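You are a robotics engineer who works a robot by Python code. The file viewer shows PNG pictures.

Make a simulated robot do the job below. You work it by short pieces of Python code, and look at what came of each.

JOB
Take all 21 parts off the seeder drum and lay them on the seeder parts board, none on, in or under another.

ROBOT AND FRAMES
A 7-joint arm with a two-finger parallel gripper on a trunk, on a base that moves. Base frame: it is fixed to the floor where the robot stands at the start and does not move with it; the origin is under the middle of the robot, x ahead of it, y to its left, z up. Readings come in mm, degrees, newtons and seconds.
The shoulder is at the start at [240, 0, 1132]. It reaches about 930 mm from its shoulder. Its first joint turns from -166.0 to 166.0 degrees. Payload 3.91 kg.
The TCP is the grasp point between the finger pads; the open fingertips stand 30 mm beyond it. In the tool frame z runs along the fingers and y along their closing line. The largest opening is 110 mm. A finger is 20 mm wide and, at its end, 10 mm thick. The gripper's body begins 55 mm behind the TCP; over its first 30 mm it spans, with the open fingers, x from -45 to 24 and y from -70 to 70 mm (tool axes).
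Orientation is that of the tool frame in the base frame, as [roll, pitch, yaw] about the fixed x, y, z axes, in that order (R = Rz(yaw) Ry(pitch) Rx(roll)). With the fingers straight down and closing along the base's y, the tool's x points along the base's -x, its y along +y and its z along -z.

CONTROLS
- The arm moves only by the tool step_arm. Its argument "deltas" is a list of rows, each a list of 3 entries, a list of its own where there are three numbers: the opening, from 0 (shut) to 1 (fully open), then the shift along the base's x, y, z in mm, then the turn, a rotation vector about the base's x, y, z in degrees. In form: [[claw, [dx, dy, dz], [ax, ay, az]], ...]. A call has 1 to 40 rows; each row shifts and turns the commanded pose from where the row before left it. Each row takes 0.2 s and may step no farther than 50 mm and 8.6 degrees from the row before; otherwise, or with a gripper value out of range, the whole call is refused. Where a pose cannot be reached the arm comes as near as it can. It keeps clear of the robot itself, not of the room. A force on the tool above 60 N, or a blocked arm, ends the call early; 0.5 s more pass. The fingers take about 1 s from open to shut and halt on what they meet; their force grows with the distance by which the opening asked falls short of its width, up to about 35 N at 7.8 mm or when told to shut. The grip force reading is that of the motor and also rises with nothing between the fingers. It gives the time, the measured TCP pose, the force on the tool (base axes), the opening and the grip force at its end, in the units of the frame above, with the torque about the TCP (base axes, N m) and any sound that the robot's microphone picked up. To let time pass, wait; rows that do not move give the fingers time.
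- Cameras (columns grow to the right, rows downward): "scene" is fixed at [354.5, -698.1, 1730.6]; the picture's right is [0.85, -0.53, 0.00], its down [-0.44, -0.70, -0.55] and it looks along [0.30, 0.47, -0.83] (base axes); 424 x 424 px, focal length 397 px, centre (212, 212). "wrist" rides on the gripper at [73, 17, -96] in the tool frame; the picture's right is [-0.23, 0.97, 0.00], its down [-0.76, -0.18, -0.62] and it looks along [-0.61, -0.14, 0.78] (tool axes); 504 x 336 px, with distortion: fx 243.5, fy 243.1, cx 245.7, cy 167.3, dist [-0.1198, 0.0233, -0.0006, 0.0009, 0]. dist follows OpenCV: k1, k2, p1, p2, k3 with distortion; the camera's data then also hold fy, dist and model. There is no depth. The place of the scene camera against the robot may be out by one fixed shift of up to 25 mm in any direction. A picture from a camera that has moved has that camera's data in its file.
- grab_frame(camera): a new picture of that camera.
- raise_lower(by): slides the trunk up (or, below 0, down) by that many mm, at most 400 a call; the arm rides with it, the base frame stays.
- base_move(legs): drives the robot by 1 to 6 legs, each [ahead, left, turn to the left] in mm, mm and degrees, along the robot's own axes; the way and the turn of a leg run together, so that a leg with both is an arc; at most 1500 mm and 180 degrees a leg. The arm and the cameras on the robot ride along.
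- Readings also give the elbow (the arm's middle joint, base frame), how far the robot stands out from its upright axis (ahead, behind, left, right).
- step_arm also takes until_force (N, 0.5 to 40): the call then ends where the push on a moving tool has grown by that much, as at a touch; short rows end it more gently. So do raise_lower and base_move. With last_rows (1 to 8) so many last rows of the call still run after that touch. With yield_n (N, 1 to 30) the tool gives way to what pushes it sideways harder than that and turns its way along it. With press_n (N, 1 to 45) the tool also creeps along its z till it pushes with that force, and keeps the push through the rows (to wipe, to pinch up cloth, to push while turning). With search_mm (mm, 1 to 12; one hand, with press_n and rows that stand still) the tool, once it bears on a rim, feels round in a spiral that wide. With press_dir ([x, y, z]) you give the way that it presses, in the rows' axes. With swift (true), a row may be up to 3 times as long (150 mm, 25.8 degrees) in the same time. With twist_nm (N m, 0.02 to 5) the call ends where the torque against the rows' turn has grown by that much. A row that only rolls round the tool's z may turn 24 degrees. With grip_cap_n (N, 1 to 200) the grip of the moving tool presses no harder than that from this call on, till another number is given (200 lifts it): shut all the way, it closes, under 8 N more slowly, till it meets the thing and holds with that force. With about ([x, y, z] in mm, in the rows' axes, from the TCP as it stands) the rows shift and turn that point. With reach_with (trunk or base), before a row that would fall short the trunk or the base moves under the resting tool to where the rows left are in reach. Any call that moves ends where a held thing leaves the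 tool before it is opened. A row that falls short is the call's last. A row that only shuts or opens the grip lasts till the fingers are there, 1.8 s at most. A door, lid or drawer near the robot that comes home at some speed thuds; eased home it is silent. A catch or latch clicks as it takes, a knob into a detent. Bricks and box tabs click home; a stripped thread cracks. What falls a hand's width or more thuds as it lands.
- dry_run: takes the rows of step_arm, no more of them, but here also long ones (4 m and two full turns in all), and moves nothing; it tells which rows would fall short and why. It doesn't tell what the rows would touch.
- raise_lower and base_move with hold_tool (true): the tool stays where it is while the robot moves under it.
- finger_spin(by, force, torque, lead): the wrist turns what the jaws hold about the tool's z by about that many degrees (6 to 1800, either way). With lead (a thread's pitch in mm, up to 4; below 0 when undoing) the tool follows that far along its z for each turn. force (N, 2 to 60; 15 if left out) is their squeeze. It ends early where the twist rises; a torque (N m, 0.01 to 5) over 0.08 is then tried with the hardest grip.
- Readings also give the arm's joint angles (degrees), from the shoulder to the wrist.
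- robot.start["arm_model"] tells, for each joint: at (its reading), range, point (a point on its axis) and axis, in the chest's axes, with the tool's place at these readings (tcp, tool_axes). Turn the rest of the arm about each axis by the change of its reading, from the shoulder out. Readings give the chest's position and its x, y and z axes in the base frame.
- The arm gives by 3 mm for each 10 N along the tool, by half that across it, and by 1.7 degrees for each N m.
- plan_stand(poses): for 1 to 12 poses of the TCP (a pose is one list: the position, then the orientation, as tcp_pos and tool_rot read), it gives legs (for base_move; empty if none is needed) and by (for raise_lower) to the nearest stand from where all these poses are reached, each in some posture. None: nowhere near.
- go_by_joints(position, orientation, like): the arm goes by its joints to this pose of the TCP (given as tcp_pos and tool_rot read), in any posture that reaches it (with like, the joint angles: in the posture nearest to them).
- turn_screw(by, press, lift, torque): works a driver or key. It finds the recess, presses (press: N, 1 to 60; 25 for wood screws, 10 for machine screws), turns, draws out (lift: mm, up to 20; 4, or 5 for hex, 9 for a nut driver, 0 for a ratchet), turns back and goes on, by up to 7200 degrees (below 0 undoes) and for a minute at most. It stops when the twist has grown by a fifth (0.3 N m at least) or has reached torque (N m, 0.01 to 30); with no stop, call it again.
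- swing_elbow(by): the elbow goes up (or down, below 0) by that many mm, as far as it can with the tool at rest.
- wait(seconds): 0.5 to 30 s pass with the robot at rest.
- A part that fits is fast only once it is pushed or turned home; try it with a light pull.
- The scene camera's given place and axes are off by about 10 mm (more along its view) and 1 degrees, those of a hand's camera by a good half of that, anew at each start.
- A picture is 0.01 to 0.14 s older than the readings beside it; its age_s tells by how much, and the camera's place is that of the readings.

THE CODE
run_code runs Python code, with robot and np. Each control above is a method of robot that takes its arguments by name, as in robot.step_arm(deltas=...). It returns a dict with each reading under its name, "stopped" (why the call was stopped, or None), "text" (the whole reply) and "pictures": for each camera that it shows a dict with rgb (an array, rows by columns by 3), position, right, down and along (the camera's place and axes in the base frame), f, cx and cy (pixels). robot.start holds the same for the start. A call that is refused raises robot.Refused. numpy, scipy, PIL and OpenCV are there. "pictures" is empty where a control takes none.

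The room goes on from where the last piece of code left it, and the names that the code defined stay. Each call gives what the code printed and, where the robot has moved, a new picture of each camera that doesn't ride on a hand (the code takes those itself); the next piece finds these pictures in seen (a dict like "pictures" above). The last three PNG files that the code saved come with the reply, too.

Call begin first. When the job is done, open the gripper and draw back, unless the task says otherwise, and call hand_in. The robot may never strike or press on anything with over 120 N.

Request:
begin()

```text
The code runs in /workdir/runs/start0.
time_s: 0.0
tcp_pos: [526.4, 302.4, 1154.1]
tool_rot: [180.0, 0.0, 180.0]
contact_force: [0.3, -0.2, 0.8]
ft_torque: [0.0, -0.05, -0.01]
width: 110.0
finger_force: 0.1
joint angles: [-100.8, 98.6, 61.0, 109.3, 70.9, 113.7, 165.3]
elbow: [204.8, 352.0, 1202.7]
trunk travel left (down, up): [-647.0, 35.0]
robot x, y, heading: [-1.2, 0.9, -0.1]
stands out: [572.0, 340.0, 418.0, 340.0]
chest position: [140.5, -0.9, 1131.2]
chest axes: [[1.0, 0.0, 0.0], [0.0, 1.0, 0.0], [0.0, 0.0, 1.0]]
at 0 s; pictures: scene
```

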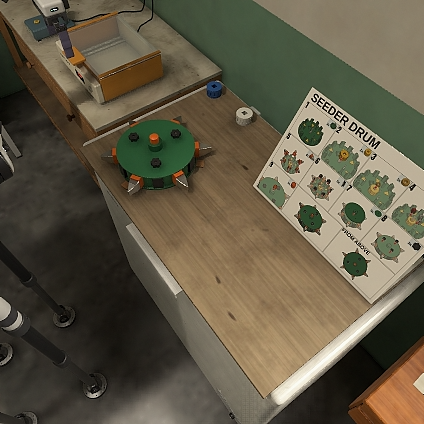

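```python
print({k:v for k,v in robot.start.items() if k not in ('pictures','text')})
from PIL import Image
import cv2
p=robot.start['pictures']['scene']
print({k:v for k,v in p.items() if k!='rgb'})
Image.fromarray(p['rgb']).resize((1272,1272),Image.LANCZOS).save('s.png')
r=robot.grab_frame(camera='wrist')
p=r['pictures']['wrist']
print({k:v for k,v in p.items() if k!='rgb'})
Image.fromarray(p['rgb']).resize((1008,672),Image.LANCZOS).save('w.png')
```

```text
{'stopped': None, 'time_s': 0.0, 'tcp_pos': [526.4, 302.4, 1154.1], 'tool_rot': [180.0, 0.0, 180.0], 'contact_force': [0.3, -0.2, 0.8], 'ft_torque': [0.0, -0.05, -0.01], 'width': 110.0, 'finger_force': 0.1, 'joint angles': [-100.8, 98.6, 61.0, 109.3, 70.9, 113.7, 165.3], 'elbow': [204.8, 352.0, 1202.7], 'trunk travel left (down, up)': [-647.0, 35.0], 'robot x, y, heading': [-1.2, 0.9, -0.1], 'stands out': [572.0, 340.0, 418.0, 340.0], 'chest position': [140.5, -0.9, 1131.2], 'chest axes': [[1.0, 0.0, 0.0], [0.0, 1.0, 0.0], [0.0, 0.0, 1.0]], 'arm_model': {'at': [-100.84, 98.64, 61.02, 109.3, 70.87, 113.73, 165.26], 'range': [[-164.0, 164.0], [-66.0, 124.0], [-147.0, 147.0], [2.0, 147.0], [-164.0, 164.0], [-115.0, 115.0], [-172.0, 172.0]], 'point': [[100.0, 0.0, 100.0], [100.0, 0.0, 0.0], [79.9, 104.9, 16.2], [63.9, 352.8, 71.0], [169.8, 359.4, 127.9], [386.5, 302.4, 226.5], [386.5, 302.4, 156.5]], 'axis': [[0.0, 0.0, -1.0], [0.9822, 0.1881, 0.0], [-0.1859, 0.971, 0.1502], [0.4512, 0.2202, -0.8648], [0.8852, -0.2331, 0.4025], [0.2546, 0.9671, 0.0001], [0.0001, 0.0001, -1.0]], 'slides': [False, False, False, False, False, False, False], 'tcp': [386.5, 302.4, 21.5], 'tool_axes': [[-1.0, 0.0001, -0.0001], [0.0001, 1.0, 0.0001], [0.0001, 0.0001, -1.0]]}}
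{'position': array([ 354.5, -698.1, 1730.6]), 'right': array([ 0.8463, -0.5327,  0.    ]), 'down': array([-0.4434, -0.7043, -0.5544]), 'along': array([ 0.2954,  0.4692, -0.8322]), 'f': 397.3, 'cx': 212.0, 'cy': 212.0, 'age_s': 0.045}
{'position': array([ 454.5,  320.1, 1250.8]), 'right': array([0.2285, 0.9736, 0.0017]), 'down': array([ 0.7613, -0.1798,  0.623 ]), 'along': array([ 0.6068, -0.141 , -0.7822]), 'f': 243.5, 'cx': 245.7, 'cy': 167.3, 'fy': 243.1, 'dist': array([-0.1198,  0.0233, -0.0006,  0.0009,  0.    ]), 'model': 'radial', 'age_s': 0.037}
at 0 s; pictures: s.png, w.png
```

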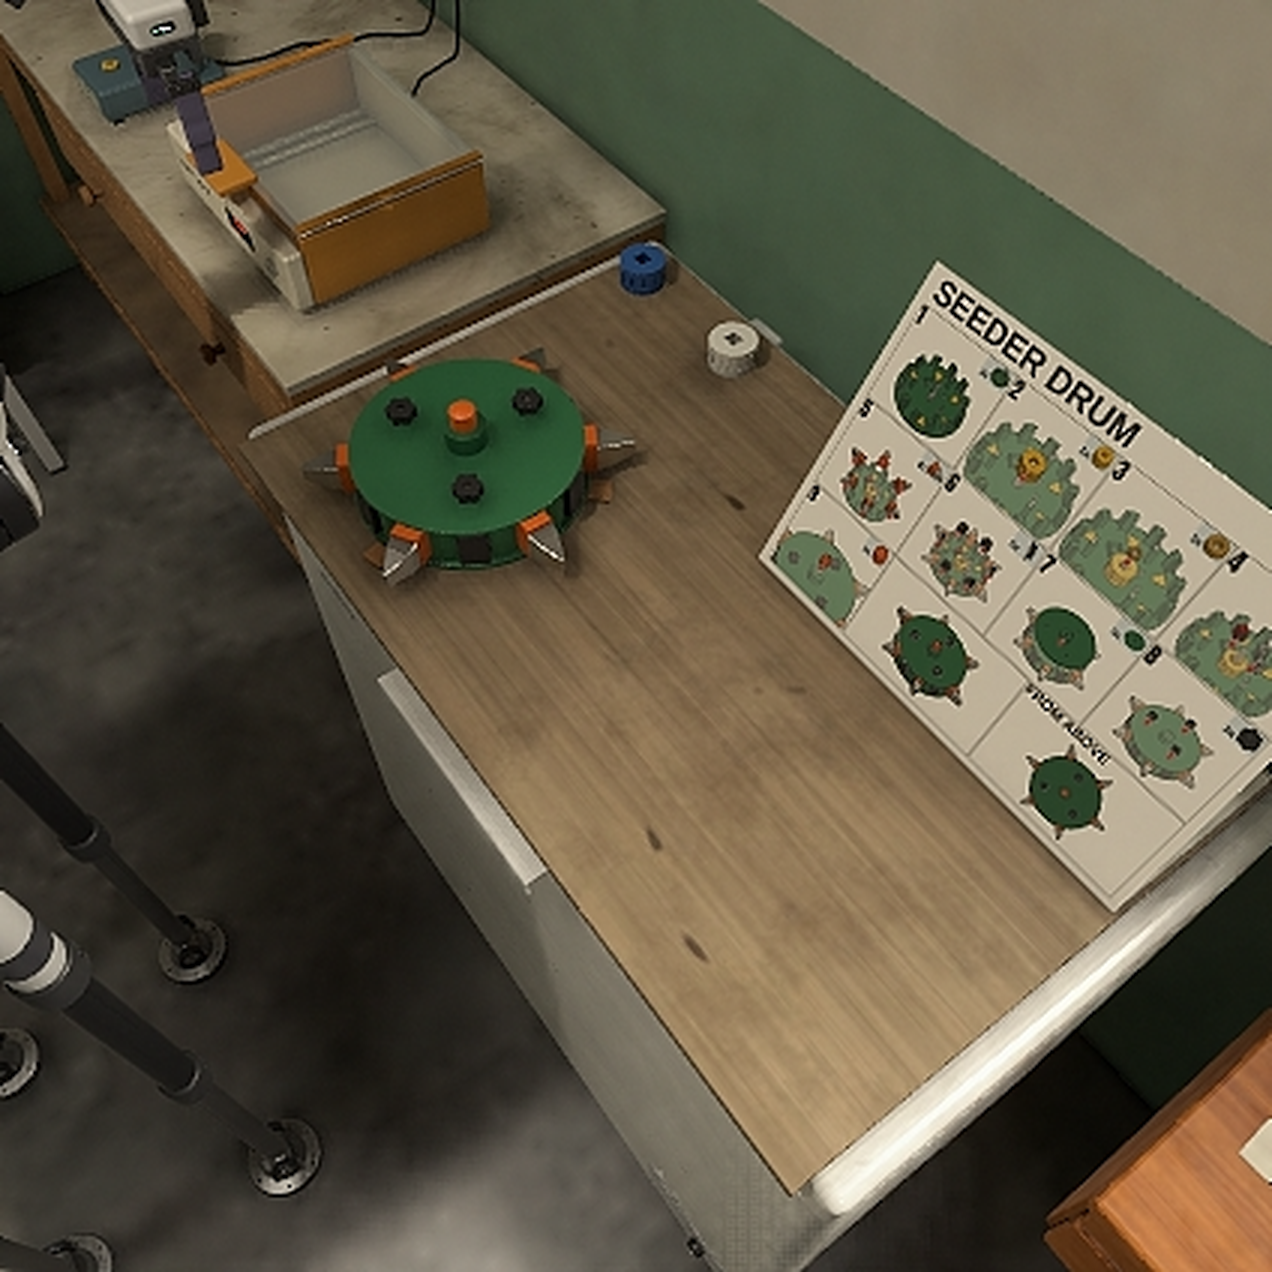

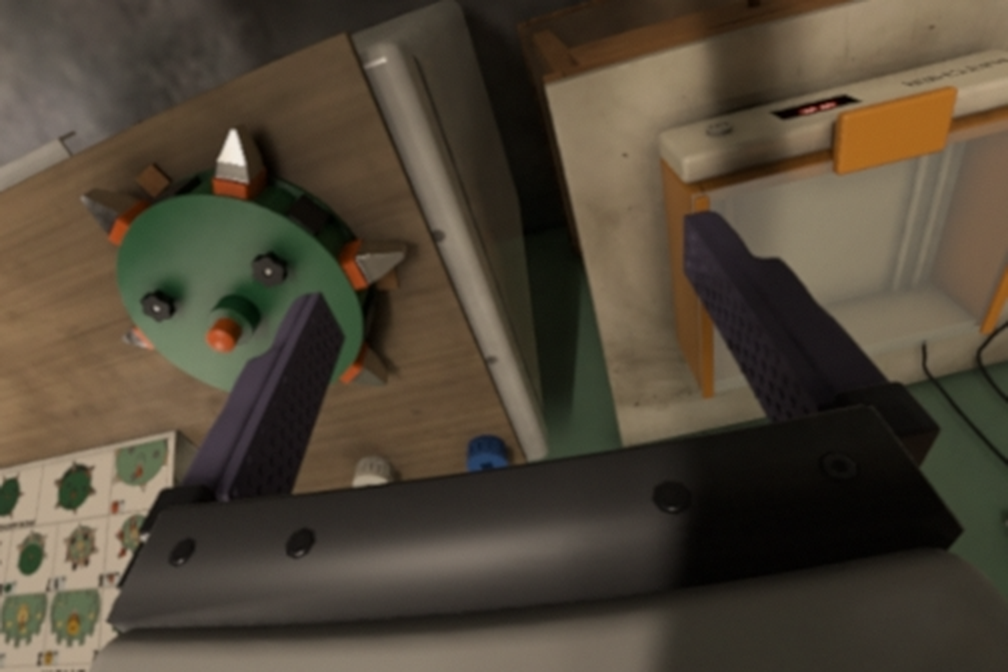

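```python
from scipy.spatial.transform import Rotation as Rot
from PIL import ImageDraw
def ray(p,u,v):
    if 'dist' in p:
        K=np.array([[p['f'],0,p['cx']],[0,p['fy'],p['cy']],[0,0,1.]])
        xy=cv2.undistortPointsIter(np.array([[[u,v]]],float),K,np.array(p['dist']),None,None,(3,100,1e-9))[0,0]
    else:
        xy=np.array([(u-p['cx'])/p['f'],(v-p['cy'])/p['f']])
    d=np.array(p['along'])+xy[0]*np.array(p['right'])+xy[1]*np.array(p['down'])
    return np.array(p['position'],float),d/np.linalg.norm(d)
def onz(p,u,v,z):
    o,d=ray(p,u,v); return o+d*(z-o[2])/d[2]
def proj(p,P):
    P=np.atleast_2d(np.array(P,float))-p['position']
    z=P@p['along']; x=P@p['right']/z; y=P@p['down']/z
    if 'dist' in p:
        k1,k2,p1,p2,k3=p['dist']; r2=x*x+y*y; s=1+k1*r2+k2*r2*r2+k3*r2**3
        x,y=x*s+2*p1*x*y+p2*(r2+2*x*x), y*s+p1*(r2+2*y*y)+2*p2*x*y
    return np.c_[p['cx']+p['f']*x,p['cy']+p.get('fy',p['f'])*y]
def tri(obs):
    A=np.zeros((3,3));b=np.zeros(3);rs=[]
    for p,u,v in obs:
        o,d=ray(p,u,v);M=np.eye(3)-np.outer(d,d);A+=M;b+=M@o;rs.append((o,M))
    X=np.linalg.solve(A,b)
    return X.round(1),[round(float(np.linalg.norm(M@(X-o))),1) for o,M in rs]
S0=robot.start['pictures']['scene'];W0=p
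def sc(u,k): return (u+0.5)/k-0.5
for n,a,b in [('cap',(461,411),(222,337)),('knobA',(401,410),(268,270)),('knobB',(468,487),(156,306)),('boardcorner',(243,440),(347,33)),('sheetBL',(758,556),(177,431))]:
    print(n,tri([(S0,sc(a[0],3),sc(a[1],3)),(W0,sc(b[0],2),sc(b[1],2))]))
```

```text
cap (array([636.6,  43.8, 942.4]), [5.9, 5.9])
knobA (array([599. ,  98.9, 916.5]), [6.5, 6.5])
knobB (array([606.9, -20.4, 917.3]), [5.5, 5.5])
boardcorner (array([463.1, 209. , 848.6]), [2.6, 2.6])
sheetBL (array([ 813.3, -186.5,  857.8]), [6.1, 6.1])
at 0 s; pictures: none, as the robot has not moved
```

```python
for n,a in [('BL',(758,556)),('BR',(1113,910)),('b_nearleft',(243,440)),('b_nearright',(792,1196)),('b_farleft',(655,245))]:
    print(n,onz(S0,sc(a[0],3),sc(a[1],3),850).round())
ST={'r':robot.start,'g':1.0}
def upd(r):
    if 'tcp_pos' in r: ST['r']=r
    return r
def pos(): return np.array(ST['r']['tcp_pos'],float)
def rot(): return Rot.from_euler('xyz',ST['r']['tool_rot'],degrees=True)
def Rd(yaw=0,tilt=0):
    # yaw 0: closing along y, camera on robot's side; tilt>0: fingers point outward (away from camera side)
    return Rot.from_euler('z',yaw,degrees=True)*Rot.from_euler('y',-tilt,degrees=True)*Rot.from_euler('xyz',[180,0,180],degrees=True)
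def brief(r):
    print('pos',r.get('tcp_pos'),'rot',r.get('tool_rot'),'F',r.get('contact_force'),'T',r.get('ft_torque'),'w',r.get('width'),'ff',r.get('finger_force'),'stop',r.get('stopped'), {k:r[k] for k in r if 'sound' in k or 'hear' in k})
def rows_to(P,R=None,g=None,step=40,astep=8):
    g=ST['g'] if g is None else g
    d=np.array(P,float)-pos()
    rv=np.zeros(3) if R is None else (R*rot().inv()).as_rotvec(degrees=True)
    n=int(max(1,np.ceil(np.linalg.norm(d)/step),np.ceil(np.linalg.norm(rv)/astep)))
    return [[float(g),(d/n).tolist(),(rv/n).tolist()] for i in range(n)]
def step(rows,v=True,**k):
    r=upd(robot.step_arm(deltas=rows,**k)); ST['g']=rows[-1][0]
    if v or r.get('stopped'): brief(r)
    return r
def go(P,R=None,g=None,step_mm=40,v=True,astep=8,**k):
    rows=rows_to(P,R,g,step_mm,astep)
    while rows:
        r=step(rows[:40],v=False,**k); rows=rows[40:]
        if r.get('stopped'): break
    if v: brief(r)
    return r
def look(name='w.png',k=2,cam='wrist'):
    p=robot.grab_frame(camera=cam)['pictures'][cam]
    if name:
        im=Image.fromarray(p['rgb']); im.resize((im.width*k,im.height*k),Image.LANCZOS).save(name)
    return p
def crop(p,box,k,name):
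    im=Image.fromarray(p['rgb']).crop(box); im.resize((im.width*k,im.height*k),Image.BICUBIC).save(name)
print(Rd(0,30).as_matrix().round(2))
rows=rows_to([700,-400,1130],Rd(10,40))
print(robot.dry_run(deltas=rows)['text'])
```

```text
BL [ 811. -185.  850.]
BR [ 843. -611.  850.]
b_nearleft [460. 208. 850.]
b_nearright [ 514. -642.  850.]
b_farleft [970. 241. 850.]
[[-0.87  0.    0.5 ]
 [ 0.    1.    0.  ]
 [-0.5   0.   -0.87]]
every row is in reach
at 0 s; pictures: scene
```

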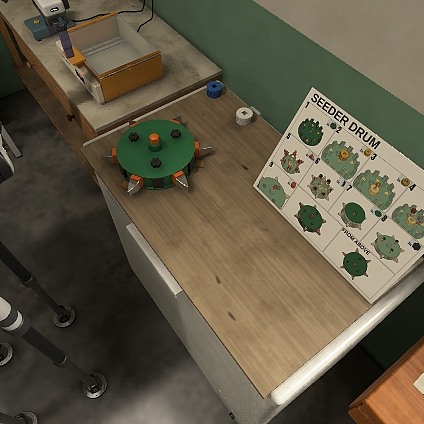

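```python
r=go([700,-400,1130],Rd(13,35))
print(r['joint angles'],r['elbow'])
p=look(k=3)
```

```text
pos [699.9, -401.3, 1128.8] rot [179.8, 34.7, -167.1] F [-0.9, 0.7, 0.3] T [0.05, 0.02, 0.0] w 110.0 ff 0.0 stop None {}
[5.7, 113.6, 90.7, 86.1, 100.3, 99.4, 78.3] [560.1, -67.8, 1276.6]
at 4 s; pictures: scene, w.png
```

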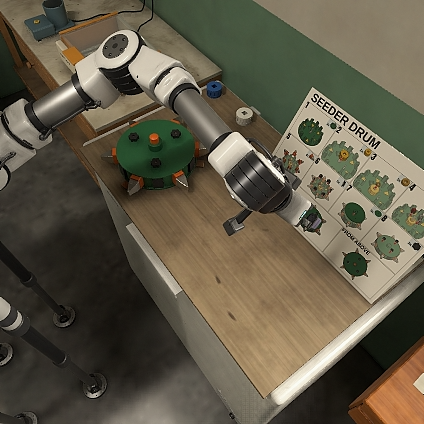

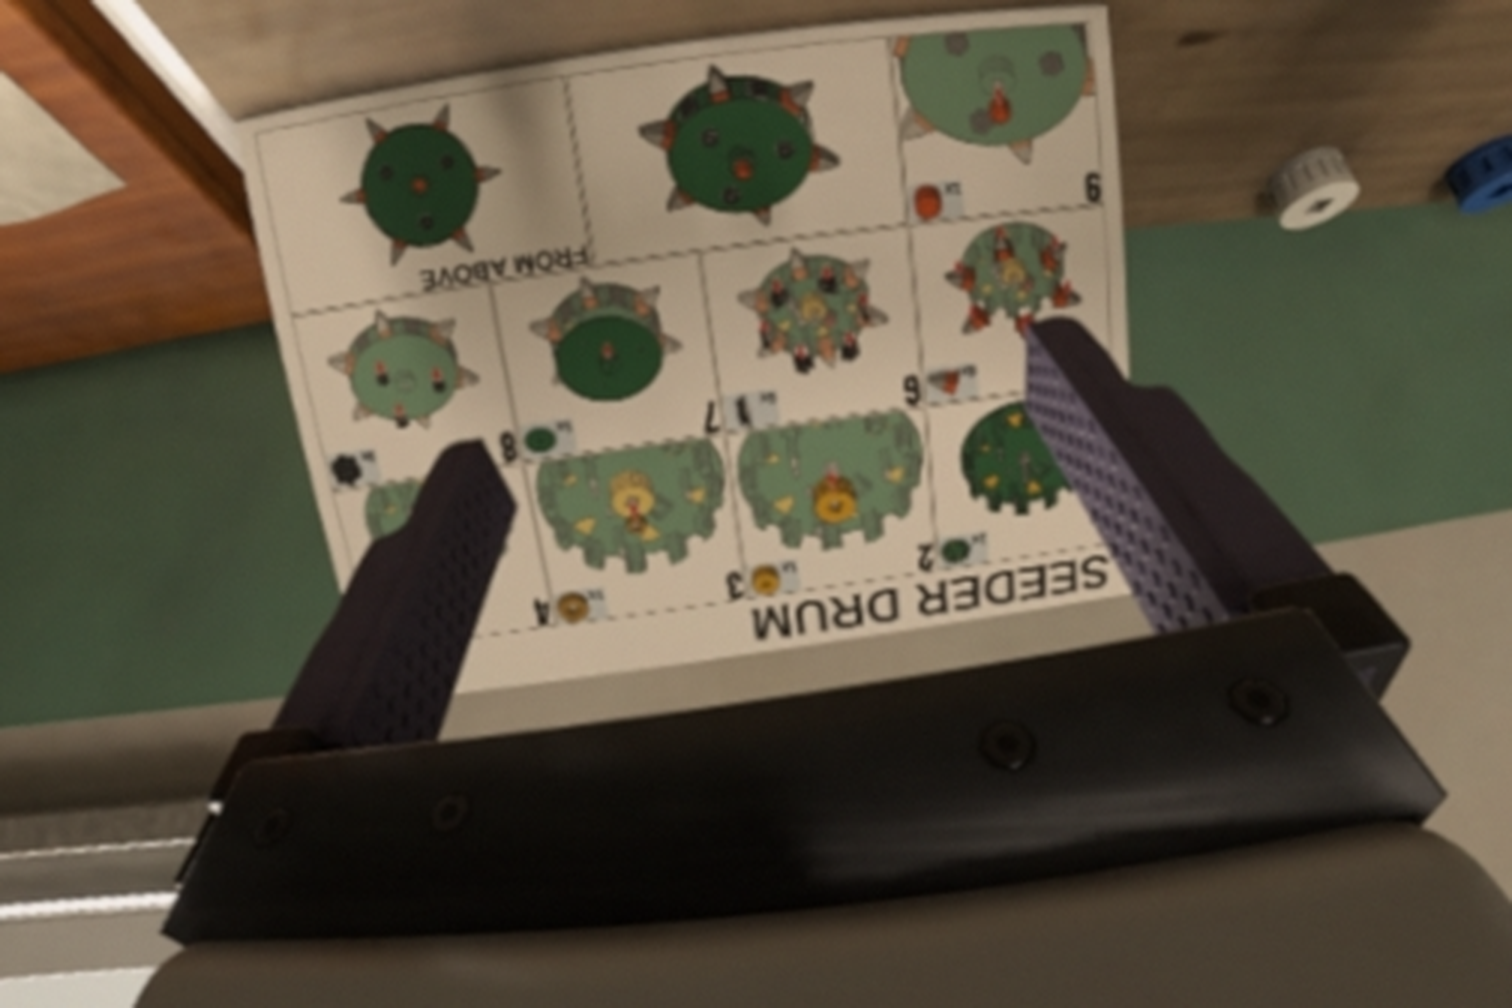

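```python
W1=p
pts={}
for n,a,b in [('BL',(758,556),(1105,6)),('BR',(1113,910),(240,125)),('c2',(1103,457),(765,579)),('c3',(1216,546),(572,606)),('c1',(999,377),(956,549)),('c8',(1248,738),(346,468)),('c9',(879,554),(927,202)),('c7',(1133,639),(540,440))]:
    X,e=tri([(S0,sc(a[0],3),sc(a[1],3)),(W1,sc(b[0],3),sc(b[1],3))]);pts[n]=X;print(n,X,e)
A=np.array(list(pts.values()));c=A.mean(0);n=np.linalg.svd(A-c)[2][2];n=n*np.sign(n[2]);print(c,n,(A-c)@n)
SHc,SHn=c,n
```

```text
BL [ 775.2 -221.9  916.3] [1.9, 1.9]
BR [ 844.7 -609.4  856.8] [5.3, 5.3]
c2 [ 948.  -378.5 1092.2] [5.7, 5.7]
c3 [ 958.  -478.3 1091.2] [6.0, 6.0]
c1 [ 936.4 -280.1 1093.2] [4.3, 4.3]
c8 [ 924.3 -582.7 1013.3] [5.7, 5.7]
c9 [ 842.6 -291.4  954. ] [4.8, 4.8]
c7 [ 914.8 -481.  1015.1] [6.0, 6.0]
[ 893.     -415.4125 1004.0125] [-0.81171305 -0.17483877  0.55727312] [12.9064913  -8.91529292 -1.95343061  6.82107501 -9.18442107  9.01739636
 -8.64247714 -0.04934095]
at 4 s; pictures: none, as the robot has not moved
```

```python
pts['BL']=np.array([813,-186,857.]);pts.pop('c9')
A=np.array(list(pts.values()));c=A.mean(0);n=np.linalg.svd(A-c)[2][2];n=n*np.sign(n[2]);print(c,n,(A-c)@n)
SHc,SHn=c,n
def onplane(p,u,v,c,n):
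    o,d=ray(p,u,v);return o+d*((c-o)@n)/(d@n)
cells={}
for nm,a in [(1,(932,393)),(2,(1022,475)),(3,(1125,565)),(4,(1235,660)),(5,(875,485)),(6,(962,558)),(7,(1060,645)),(8,(1163,740)),(9,(815,575)),(10,(930,655))]:
    cells[nm]=onplane(S0,sc(a[0],3),sc(a[1],3),c,n);print(nm,cells[nm].round())
# camera in tool frame
Rt=rot();CAMP=Rt.inv().apply(W1['position']-pos());CAMR=Rt.inv().as_matrix()@np.c_[W1['right'],W1['down'],W1['along']]
print(CAMP,CAMR)
def aim(P,R,dist,uv=(255,105)):
    p0=dict(W1);p0.update(position=np.zeros(3),right=CAMR[:,0],down=CAMR[:,1],along=CAMR[:,2])
    d=ray(p0,*uv)[1]
    return np.array(P)-R.apply(CAMP+d*dist)
for k in cells:
    R=Rd(10,35);T=aim(cells[k],R,200);tips=[T+R.apply([x,y,z]) for x,y,z in [(0,65,30),(0,-65,30),(-45,70,-55),(-45,-70,-55)]]
    print(k,T.round(),[round((t-SHc)@SHn) for t in tips])
```

```text
[ 905.6        -428.         1002.68571429] [-0.88830433 -0.07278567  0.45345083] [-1.41845854  1.14905605 -0.67666723 -2.74915166  2.91900407 -0.53829143
  1.31450873]
1 [ 916. -244. 1053.]
2 [ 922. -344. 1048.]
3 [ 929. -446. 1045.]
4 [ 935. -544. 1042.]
5 [ 874. -246.  971.]
6 [ 884. -345.  973.]
7 [ 892. -448.  973.]
8 [ 899. -548.  971.]
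9 [ 827. -246.  878.]
10 [ 847. -373.  897.]
[ 72.67991248  16.81051476 -96.85337844] [[-0.22774629 -0.76197617 -0.60614258]
 [ 0.97370584 -0.17957544 -0.13991282]
 [-0.00225551 -0.62220366  0.78291263]]
1 [ 862. -260. 1118.] [58, 47, 112, 100]
2 [ 868. -359. 1113.] [58, 47, 112, 100]
3 [ 875. -462. 1110.] [58, 47, 112, 100]
4 [ 881. -560. 1108.] [58, 47, 112, 100]
5 [ 820. -262. 1036.] [58, 47, 112, 100]
6 [ 830. -361. 1038.] [58, 47, 112, 100]
7 [ 838. -464. 1038.] [58, 47, 112, 100]
8 [ 845. -564. 1036.] [58, 47, 112, 100]
9 [ 773. -261.  943.] [58, 47, 112, 100]
10 [ 793. -389.  962.] [58, 47, 112, 100]
at 4 s; pictures: none, as the robot has not moved
```

```python
def tile(ps,name,box=(135,0,375,230),k=3,cols=2,flip=True):
    ims=[]
    for p in ps:
        im=Image.fromarray(p['rgb']).crop(box); im=im.resize((im.width*k,im.height*k),Image.BICUBIC)
        ims.append(im.rotate(180) if flip else im)
    w,h=ims[0].size;rws=(len(ims)+cols-1)//cols
    out=Image.new('RGB',(w*cols,h*rws))
    for i,im in enumerate(ims): out.paste(im,((i%cols)*w,(i//cols)*h))
    out.save(name)
SP={}
for k in [4,3,2,1]:
    R=Rd(10,35);T=aim(cells[k]+[10,0,15],R,200)
    d=robot.dry_run(deltas=rows_to(T,R))['text'];print(k,d)
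    if 'every row' not in d: continue
    r=go(T,R)
    if r['stopped']:break
    robot.wait(seconds=0.5)
    SP[k]=look(None)
tile([SP[k] for k in [1,2,3,4] if k in SP],'a.png')
```

```text
4 would fall short: row 5, 6, 7 (row 5: the arm is stretched; short by 17.0 mm and 0.0 degrees; no clear posture reaches the last pose from here; it does with the base 141.0 mm ahead and -141.0 to the left; with reach_with the robot looks for a place from which the rows are in reach)
3 would fall short: row 5 (row 5: the arm is stretched; short by 10.0 mm and 0.0 degrees; no clear posture reaches the last pose from here; it does with the base 100.0 mm ahead and 0.0 to the left; it does with the tool turned by [-24.0, -4.0, -17.0] degrees about the base axes; with reach_with the robot looks for a place from which the rows are in reach)
2 every row is in reach
pos [876.7, -356.7, 1127.4] rot [-179.9, 34.9, -169.9] F [-0.4, -0.5, -0.2] T [0.0, 0.03, -0.01] w 110.0 ff 0.0 stop None {}
1 every row is in reach
pos [874.9, -261.7, 1134.4] rot [-179.7, 35.2, -169.9] F [0.0, -0.4, 0.4] T [0.04, 0.03, 0.0] w 110.0 ff 0.1 stop None {}
at 8 s; pictures: scene, a.png
```

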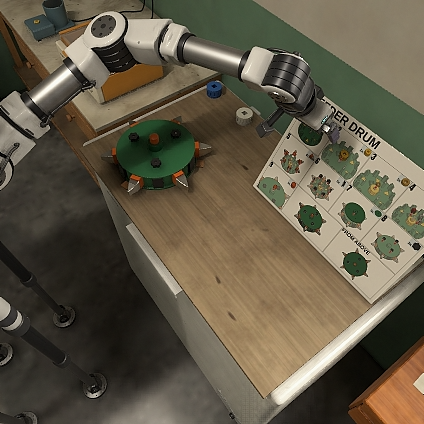

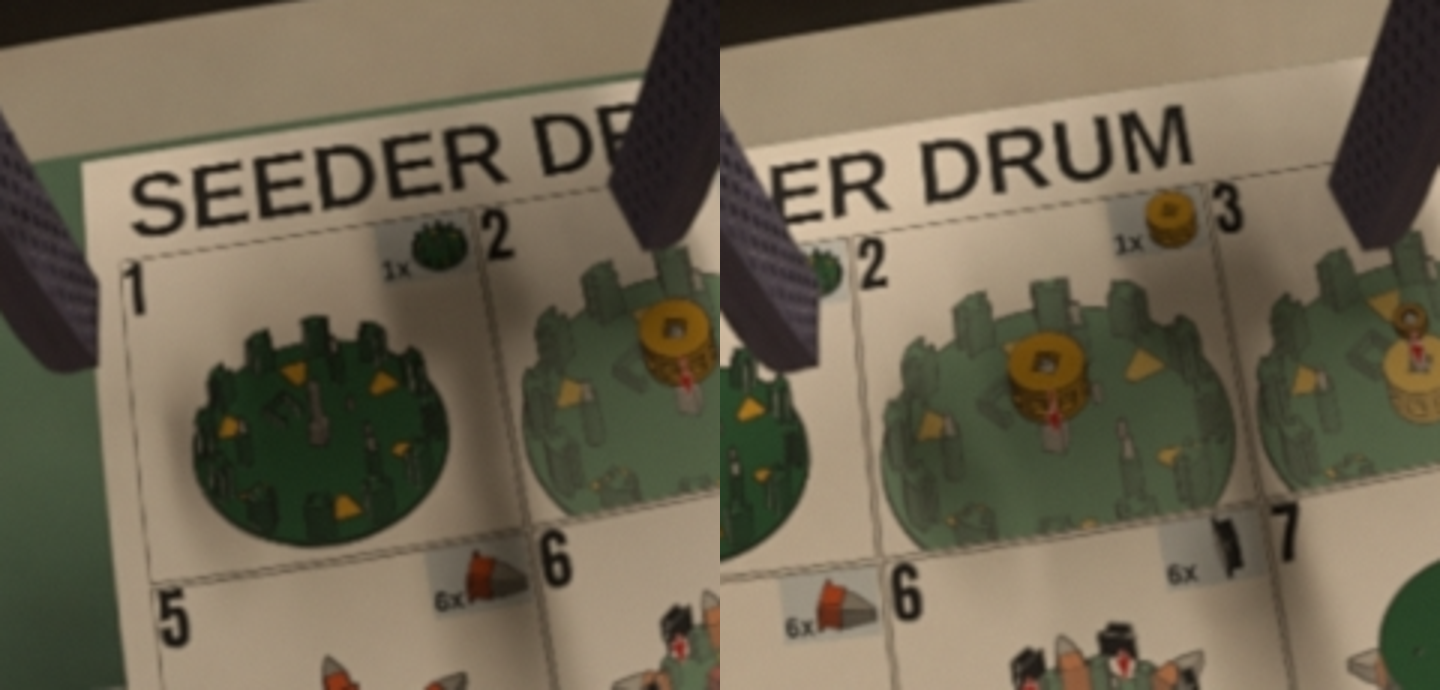

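```python
def clear(T,R): return min((T+R.apply(q)-SHc)@SHn for q in [(0,65,30),(0,-65,30),(-45,70,-55),(-45,-70,-55)])
for k in [3,4,8,7,6,5]:
    ok=False
    for dist in [200,220,240,270]:
      for yaw,tilt in [(10,35),(-5,35),(-15,40),(-25,40)]:
        R=Rd(yaw,tilt);T=aim(cells[k]+[10,0,15],R,dist)
        if clear(T,R)<35: continue
        if 'every row' in robot.dry_run(deltas=rows_to(T,R))['text']: ok=True;break
      if ok:break
    print(k,ok,dist,yaw,tilt)
    if not ok: continue
    r=go(T,R)
    if r['stopped']:break
    robot.wait(seconds=0.5)
    SP[k]=look(None)
tile([SP[k] for k in [3,4] if k in SP],'a.png')
tile([SP[k] for k in [5,6,7,8] if k in SP],'b.png')
```

```text
3 True 200 -5 35
pos [880.9, -447.5, 1126.2] rot [179.8, 35.0, 174.8] F [0.1, -0.5, 0.0] T [0.02, 0.0, 0.0] w 110.0 ff 0.0 stop None {}
4 True 220 -15 40
pos [867.3, -527.0, 1125.3] rot [179.9, 40.1, 165.2] F [0.5, -0.6, 0.5] T [-0.03, 0.0, 0.02] w 110.0 ff 0.0 stop None {}
8 True 220 -5 35
pos [840.7, -544.0, 1073.1] rot [-179.8, 35.8, 173.1] F [0.3, 0.1, 0.4] T [-0.02, -0.01, -0.01] w 110.0 ff 0.0 stop None {}
7 True 200 10 35
pos [848.6, -462.5, 1052.4] rot [-179.8, 35.4, -169.5] F [0.5, -0.2, 0.1] T [0.0, 0.01, -0.02] w 110.0 ff 0.1 stop None {}
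6 True 200 10 35
pos [838.3, -362.5, 1053.2] rot [179.5, 34.8, -170.7] F [-0.1, -1.2, -0.1] T [-0.03, 0.01, 0.0] w 110.0 ff 0.0 stop None {}
5 True 200 10 35
pos [829.8, -261.2, 1050.9] rot [-179.6, 34.8, -169.8] F [0.5, 0.5, 0.1] T [-0.03, 0.01, -0.02] w 110.0 ff 0.0 stop None {}
at 18 s; pictures: scene, a.png, b.png
```

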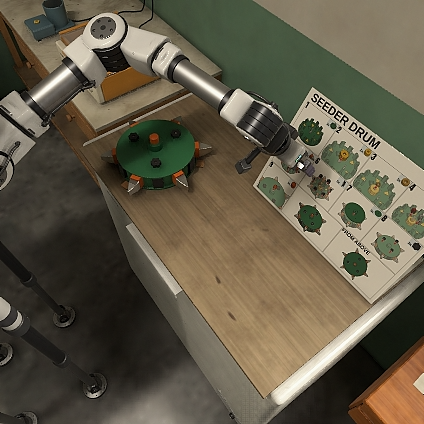

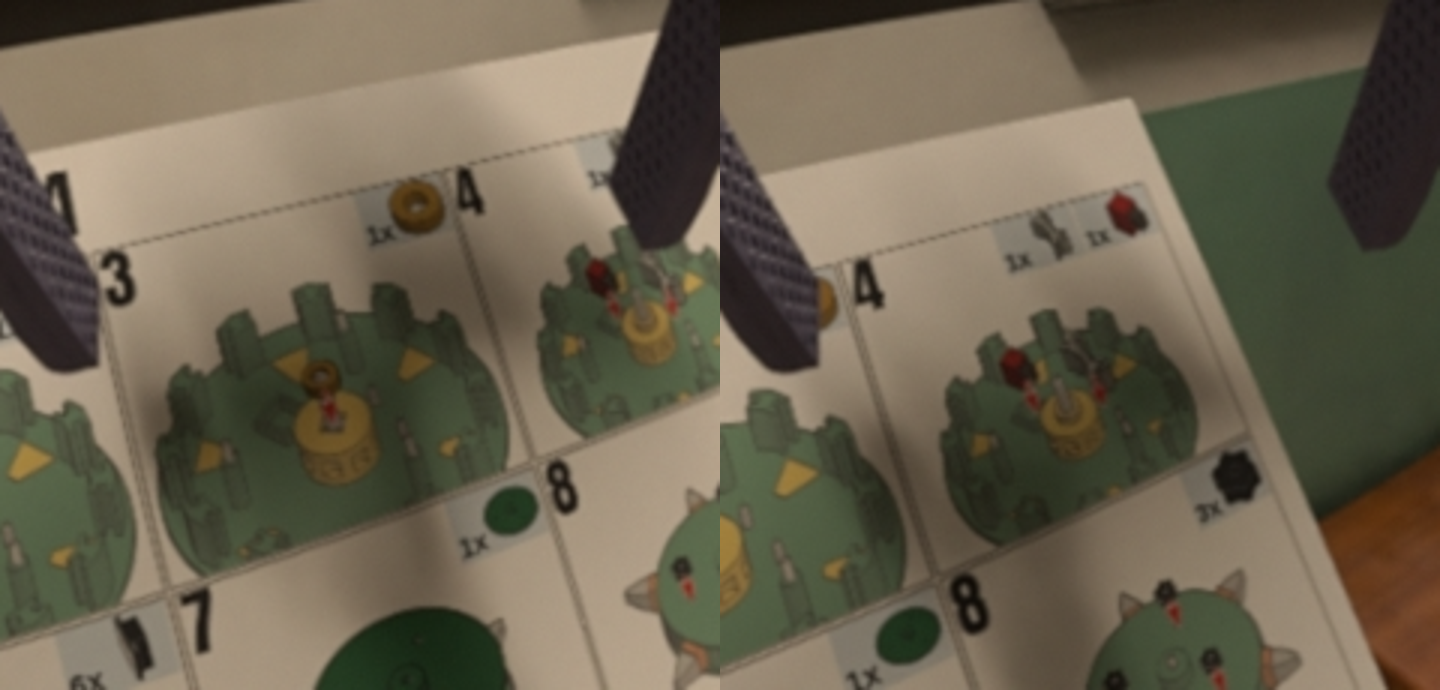

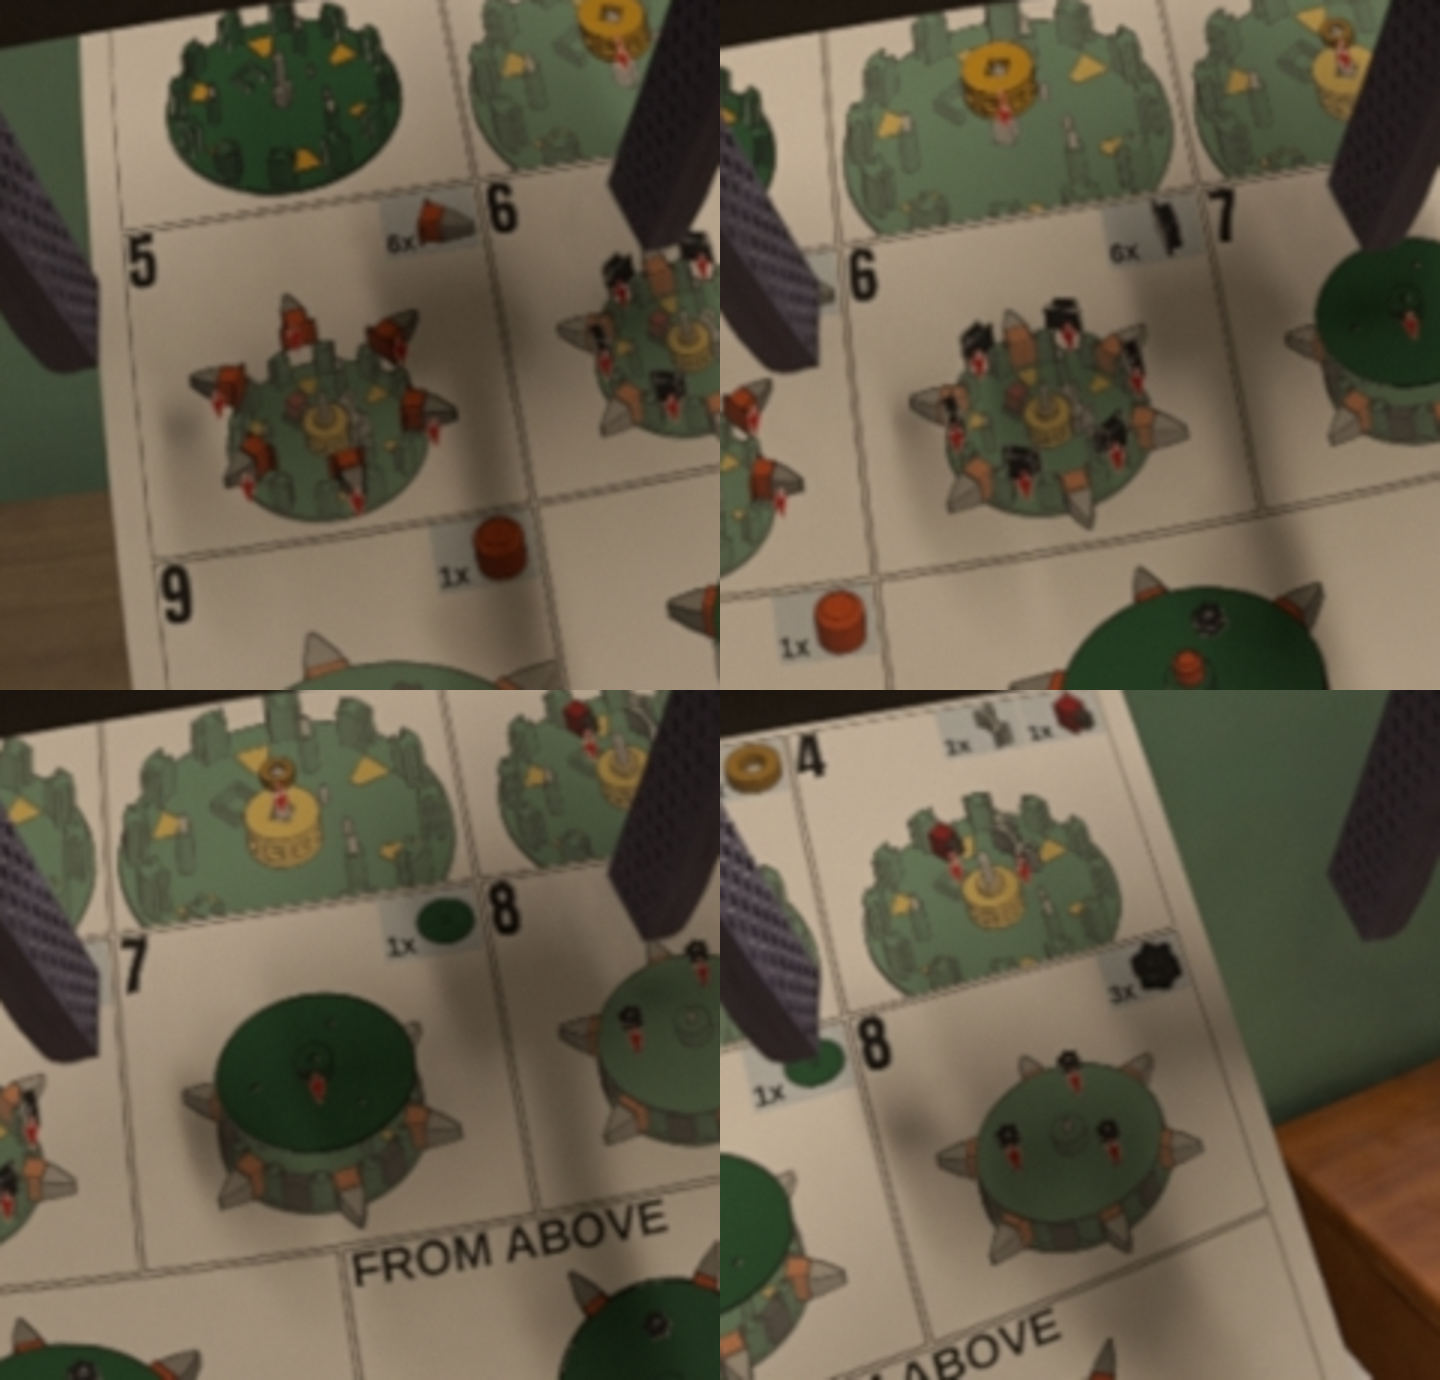

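```python
go([720,-240,1120],Rd(10,15))
C=np.array([637,44,915.])
R=Rd(0,-10);T=aim(C,R,290,(255,110));print(T)
r=go(T,R);print(r['joint angles'])
robot.wait(seconds=0.5)
V=[]
def snap(name=None,k=3):
    r=upd(robot.wait(seconds=0.5))
    p=look(name,k);p['tcp']=pos();p['R']=rot();V.append(p);return p
p=snap('w.png')
```

```text
pos [719.2, -240.7, 1121.7] rot [179.6, 15.5, -170.0] F [-0.1, -0.8, 0.3] T [0.01, 0.01, 0.0] w 110.0 ff 0.1 stop None {}
[ 616.75909966   44.08958774 1086.62143427]
pos [619.1, 44.5, 1085.4] rot [-179.6, -10.4, 179.9] F [0.7, -0.8, -0.3] T [-0.02, 0.02, -0.05] w 110.0 ff 0.1 stop None {}
[-66.8, 104.9, 75.3, 115.3, 61.6, 102.5, 127.1]
at 23 s; pictures: scene, w.png
```

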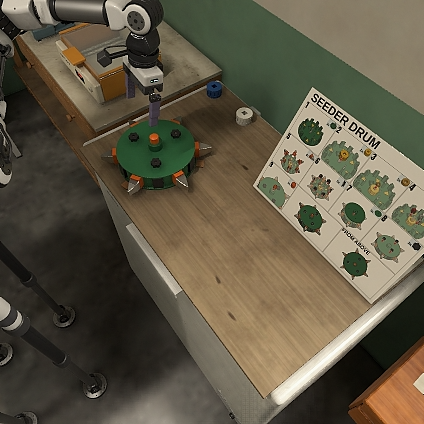

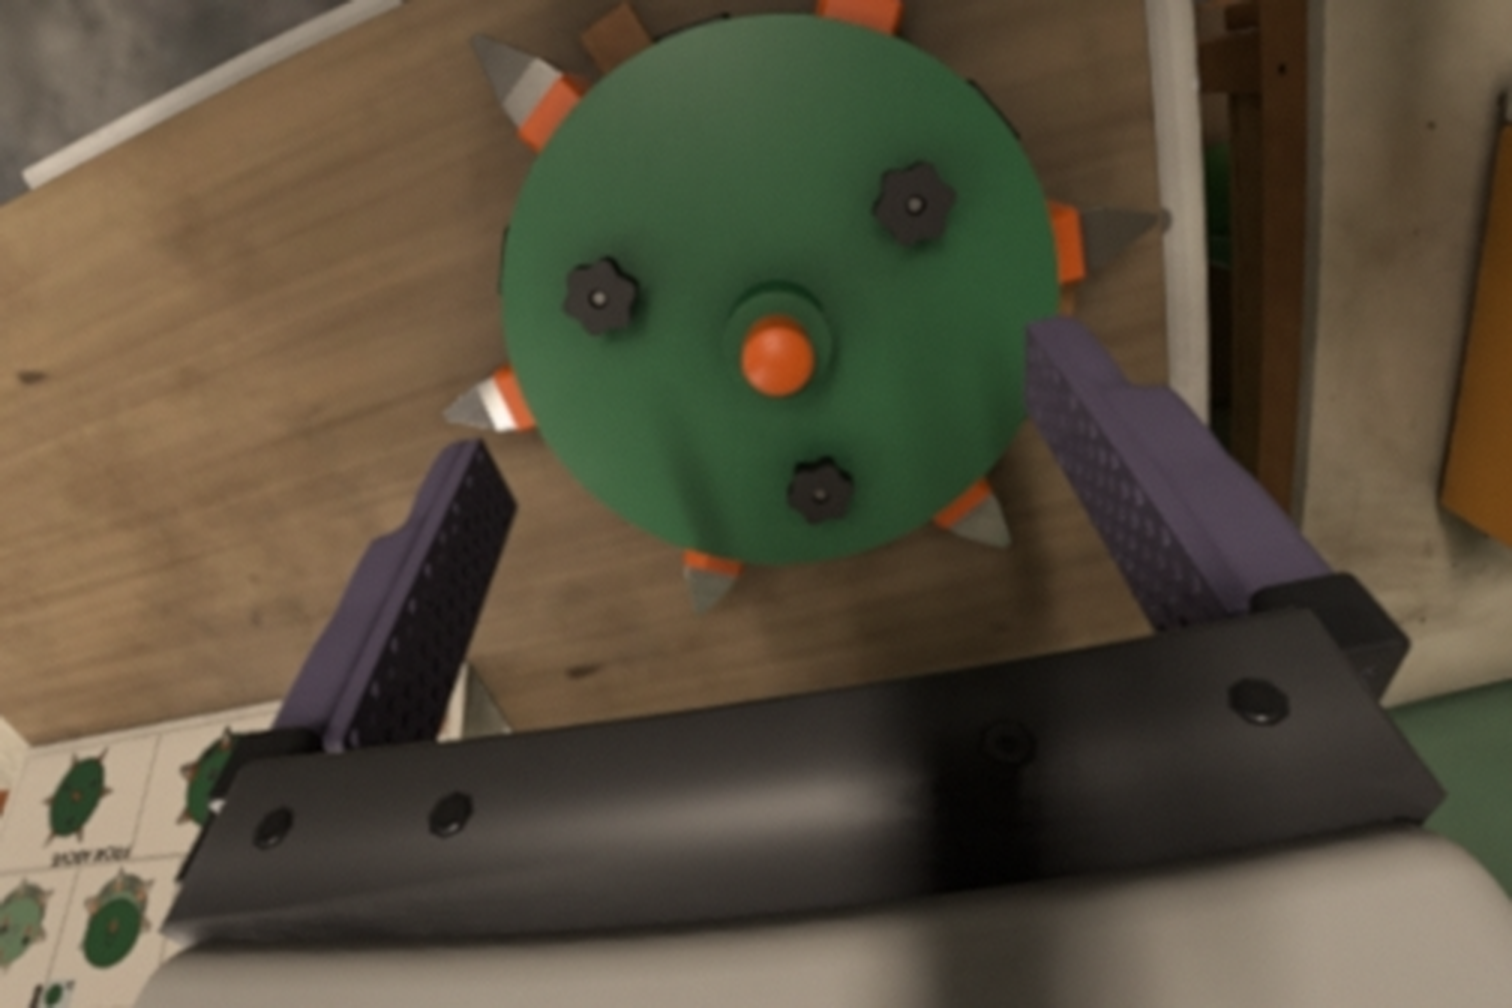

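```python
for yaw,tilt,dist in [(0,0,230),(60,-5,240),(120,0,230),(180,-10,240),(240,0,240),(90,-20,230),(30,10,260)]:
    R=Rd(yaw,tilt);T=aim(C,R,dist,(255,110))
    d=robot.dry_run(deltas=rows_to(T,R))['text']
    print(yaw,T.round(),d[:150])
    if 'every row' not in d or T[2]<1010: continue
    r=go(T,R,v=False);print(r['joint angles'])
    if r['stopped']:break
    snap()
tile(V[1:],'a.png',box=(0,0,504,260),k=1,cols=3,flip=False)
```

```text
0 [ 613.   41. 1026.] every row is in reach
[-71.2, 101.2, 79.2, 126.5, 74.5, 91.9, 123.4]
60 [ 630.   27. 1037.] every row is in reach
[-69.5, 107.4, 82.3, 121.0, 66.5, 85.8, 67.7]
120 [ 652.   25. 1026.] every row is in reach
[-65.6, 109.0, 85.1, 119.3, 71.0, 84.7, 6.3]
180 [ 644.   47. 1038.] every row is in reach
[-73.7, 108.6, 80.8, 126.5, 77.8, 80.5, -54.7]
240 [ 649.   70. 1035.] every row is in reach
[-72.0, 109.8, 84.7, 118.9, 70.4, 85.1, -106.8]
90 [ 640.   59. 1028.] every row is in reach
[-74.8, 84.9, 73.4, 118.3, 71.8, 92.8, 44.5]
30 [ 585.   12. 1045.] every row is in reach
[-69.7, 100.9, 72.4, 136.3, 80.1, 95.2, 82.1]
at 42 s; pictures: scene, a.png
```

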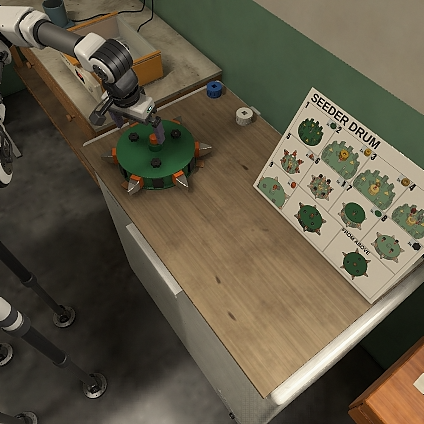

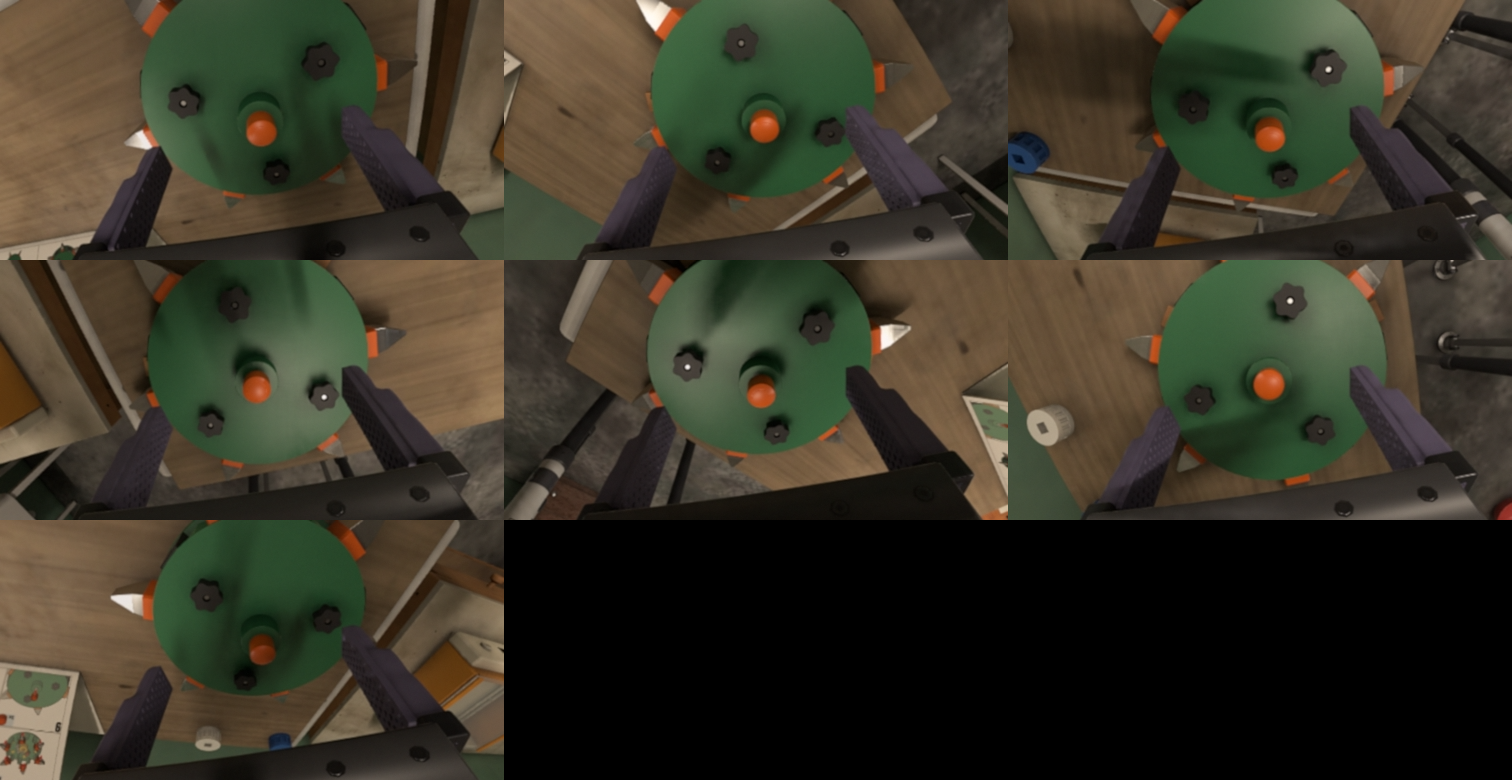

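```python
g0={0:[(914/3-.33,204/3-.33),(599/3-.33,298/3-.33),(820/3-.33,495/3-.33)],
1:[(321,62),(183,103),(276,174)],
2:[(828-504,132),(741-504,43),(717-504,161)],
3:[(1284-1008,177),(1328-1008,69),(1192-1008,107)],
4:[(210,424-260),(324,397-260),(234,305-260)],
5:[(688-504,367-260),(776-504,433-260),(817-504,328-260)],
6:[(1320-1008,431-260),(1290-1008,301-260),(1199-1008,400-260)],
7:[(327,620-520),(206,596-520),(245,682-520)]}
from scipy import ndimage as ndi
OB=[]
out=Image.new('RGB',(8*186,3*186))
for i in g0:
    G=V[i]['rgb'].astype(float).mean(2)
    for j,(u,v) in enumerate(g0[i]):
        u0,v0=int(round(u)),int(round(v))
        sub=G[v0-8:v0+9,u0-8:u0+9]
        up=cv2.resize(sub,None,fx=8,fy=8,interpolation=cv2.INTER_CUBIC)
        dog=ndi.gaussian_filter(up,12)-ndi.gaussian_filter(up,22)
        m=np.zeros_like(dog,bool);m[48:88,48:88]=1
        a,b=np.unravel_index(np.argmax(np.where(m,dog,-1e9)),dog.shape)
        uu,vv=u0-8+(b+.5)/8-.5,v0-8+(a+.5)/8-.5
        OB.append((i,j,uu,vv))
        im=Image.fromarray((V[i]['rgb'][v0-15:v0+16,u0-15:u0+16].astype(float)*2).clip(0,255).astype(np.uint8)).resize((186,186),Image.BICUBIC)
        d=ImageDraw.Draw(im);x,y=(uu-u0+15.5)*6,(vv-v0+15.5)*6;d.ellipse([x-1.5,y-1.5,x+1.5,y+1.5],fill='red')
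        out.paste(im,(i*186,j*186))
out.save('a.png')
for j in range(3): print(tri([(V[i],u,v) for i,jj,u,v in OB if jj==j]))
for p in V: print(p['R'].inv().apply(p['position']-p['tcp']).round(2))
```

```text
(array([598.7, 100.9, 935. ]), [2.1, 1.1, 1.0, 1.2, 2.3, 2.0, 1.9, 1.4])
(array([606.3, -10.8, 935.6]), [1.6, 0.9, 1.1, 0.4, 2.3, 2.6, 2.1, 0.9])
(array([699.3,  51.5, 935.5]), [1.6, 0.9, 0.9, 0.6, 2.4, 2.8, 2.2, 0.7])
[ 72.07  17.44 -96.09]
[ 73.23  18.93 -95.77]
[ 72.41  16.36 -96.54]
[ 71.64  15.14 -96.45]
[ 72.64  15.22 -96.57]
[ 72.9   17.43 -96.5 ]
[ 72.24  15.28 -97.44]
[ 71.79  18.53 -96.23]
at 42 s; pictures: a.png
```

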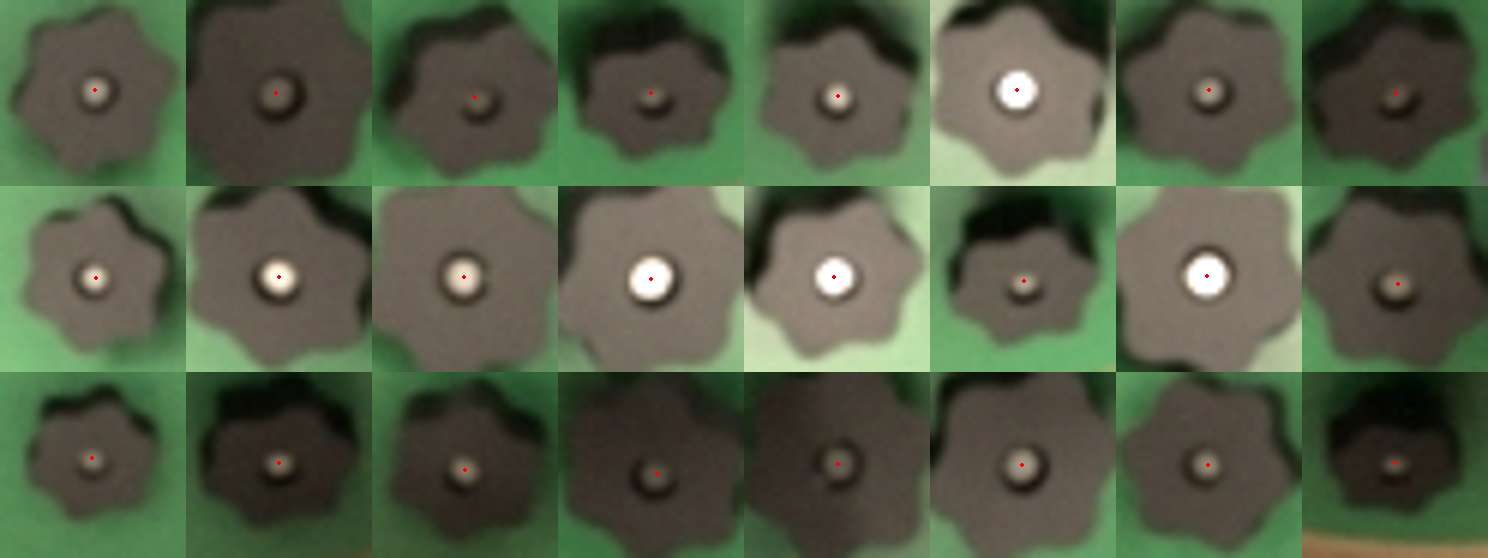

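```python
from scipy.optimize import least_squares
def corr(p,x,mode=0):
    q=dict(p)
    if mode==0:
        M=np.c_[p['right'],p['down'],p['along']];o=p['position']
    else:
        M=p['R'].as_matrix()@CAMR;o=p['tcp']+p['R'].apply([72.4,16.8,-96.4])
    U,_,Vt=np.linalg.svd(M);M=U@Vt
    q['position']=o+M@x[:3];M=M@Rot.from_rotvec(x[3:6],degrees=True).as_matrix()
    q['right'],q['down'],q['along']=M.T
    return q
X0=np.array([[598.7,100.9,935],[606.3,-10.8,935.6],[699.3,51.5,935.5]])
for mode in (0,1):
    def res(x):
        X=x[6:].reshape(3,3);e=[]
        for i,j,u,v in OB: e+=list(proj(corr(V[i],x,mode),X[j])[0]-[u,v])
        return np.r_[e,x[:3]/5*.5,x[3:6]/.6*.5]
    s=least_squares(res,np.r_[np.zeros(6),X0.ravel()]);print(mode,s.x.round(2),np.std(s.fun[:-6]))
    print(np.sqrt(np.diag(np.linalg.inv(s.jac.T@s.jac))).round(2)*np.std(s.fun[:-6]))
    if mode==0: CX=s.x[:6].copy();KN=s.x[6:].reshape(3,3)
print(KN.mean(0),np.linalg.norm(KN-KN.mean(0),axis=1))
```

```text
0 [-2.6000e+00 -2.8600e+00 -3.0900e+00 -1.1000e-01  1.8000e-01  1.9000e-01
  5.9774e+02  1.0270e+02  9.2804e+02  6.0535e+02 -1.3550e+01  9.2881e+02
  7.0239e+02  5.1050e+01  9.2851e+02] 0.5192432833174369
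[1.14752766 1.22541415 3.67105001 0.22327461 0.3167384  0.52962815
 0.86194385 1.0125244  0.81521195 0.81521195 0.98656224 0.78405736
 1.06964116 0.68540113 0.83078925]
1 [-1.7200e+00 -3.8100e+00 -6.1000e+00 -3.3000e-01 -2.5000e-01  4.3000e-01
  5.9702e+02  1.0271e+02  9.2732e+02  6.0380e+02 -1.5250e+01  9.2839e+02
  7.0278e+02  4.9670e+01  9.2732e+02] 0.553654016803142
[1.23464846 1.31216002 3.91987044 0.23807123 0.33772895 0.5647271
 0.92460221 1.07962533 0.88584643 0.87477335 1.05747917 0.84709065
 1.14606381 0.74189638 0.89691951]
[635.15816683  46.73304596 928.45276983] [67.32221193 67.24899797 67.3666592 ]
at 42 s; pictures: none, as the robot has not moved
```

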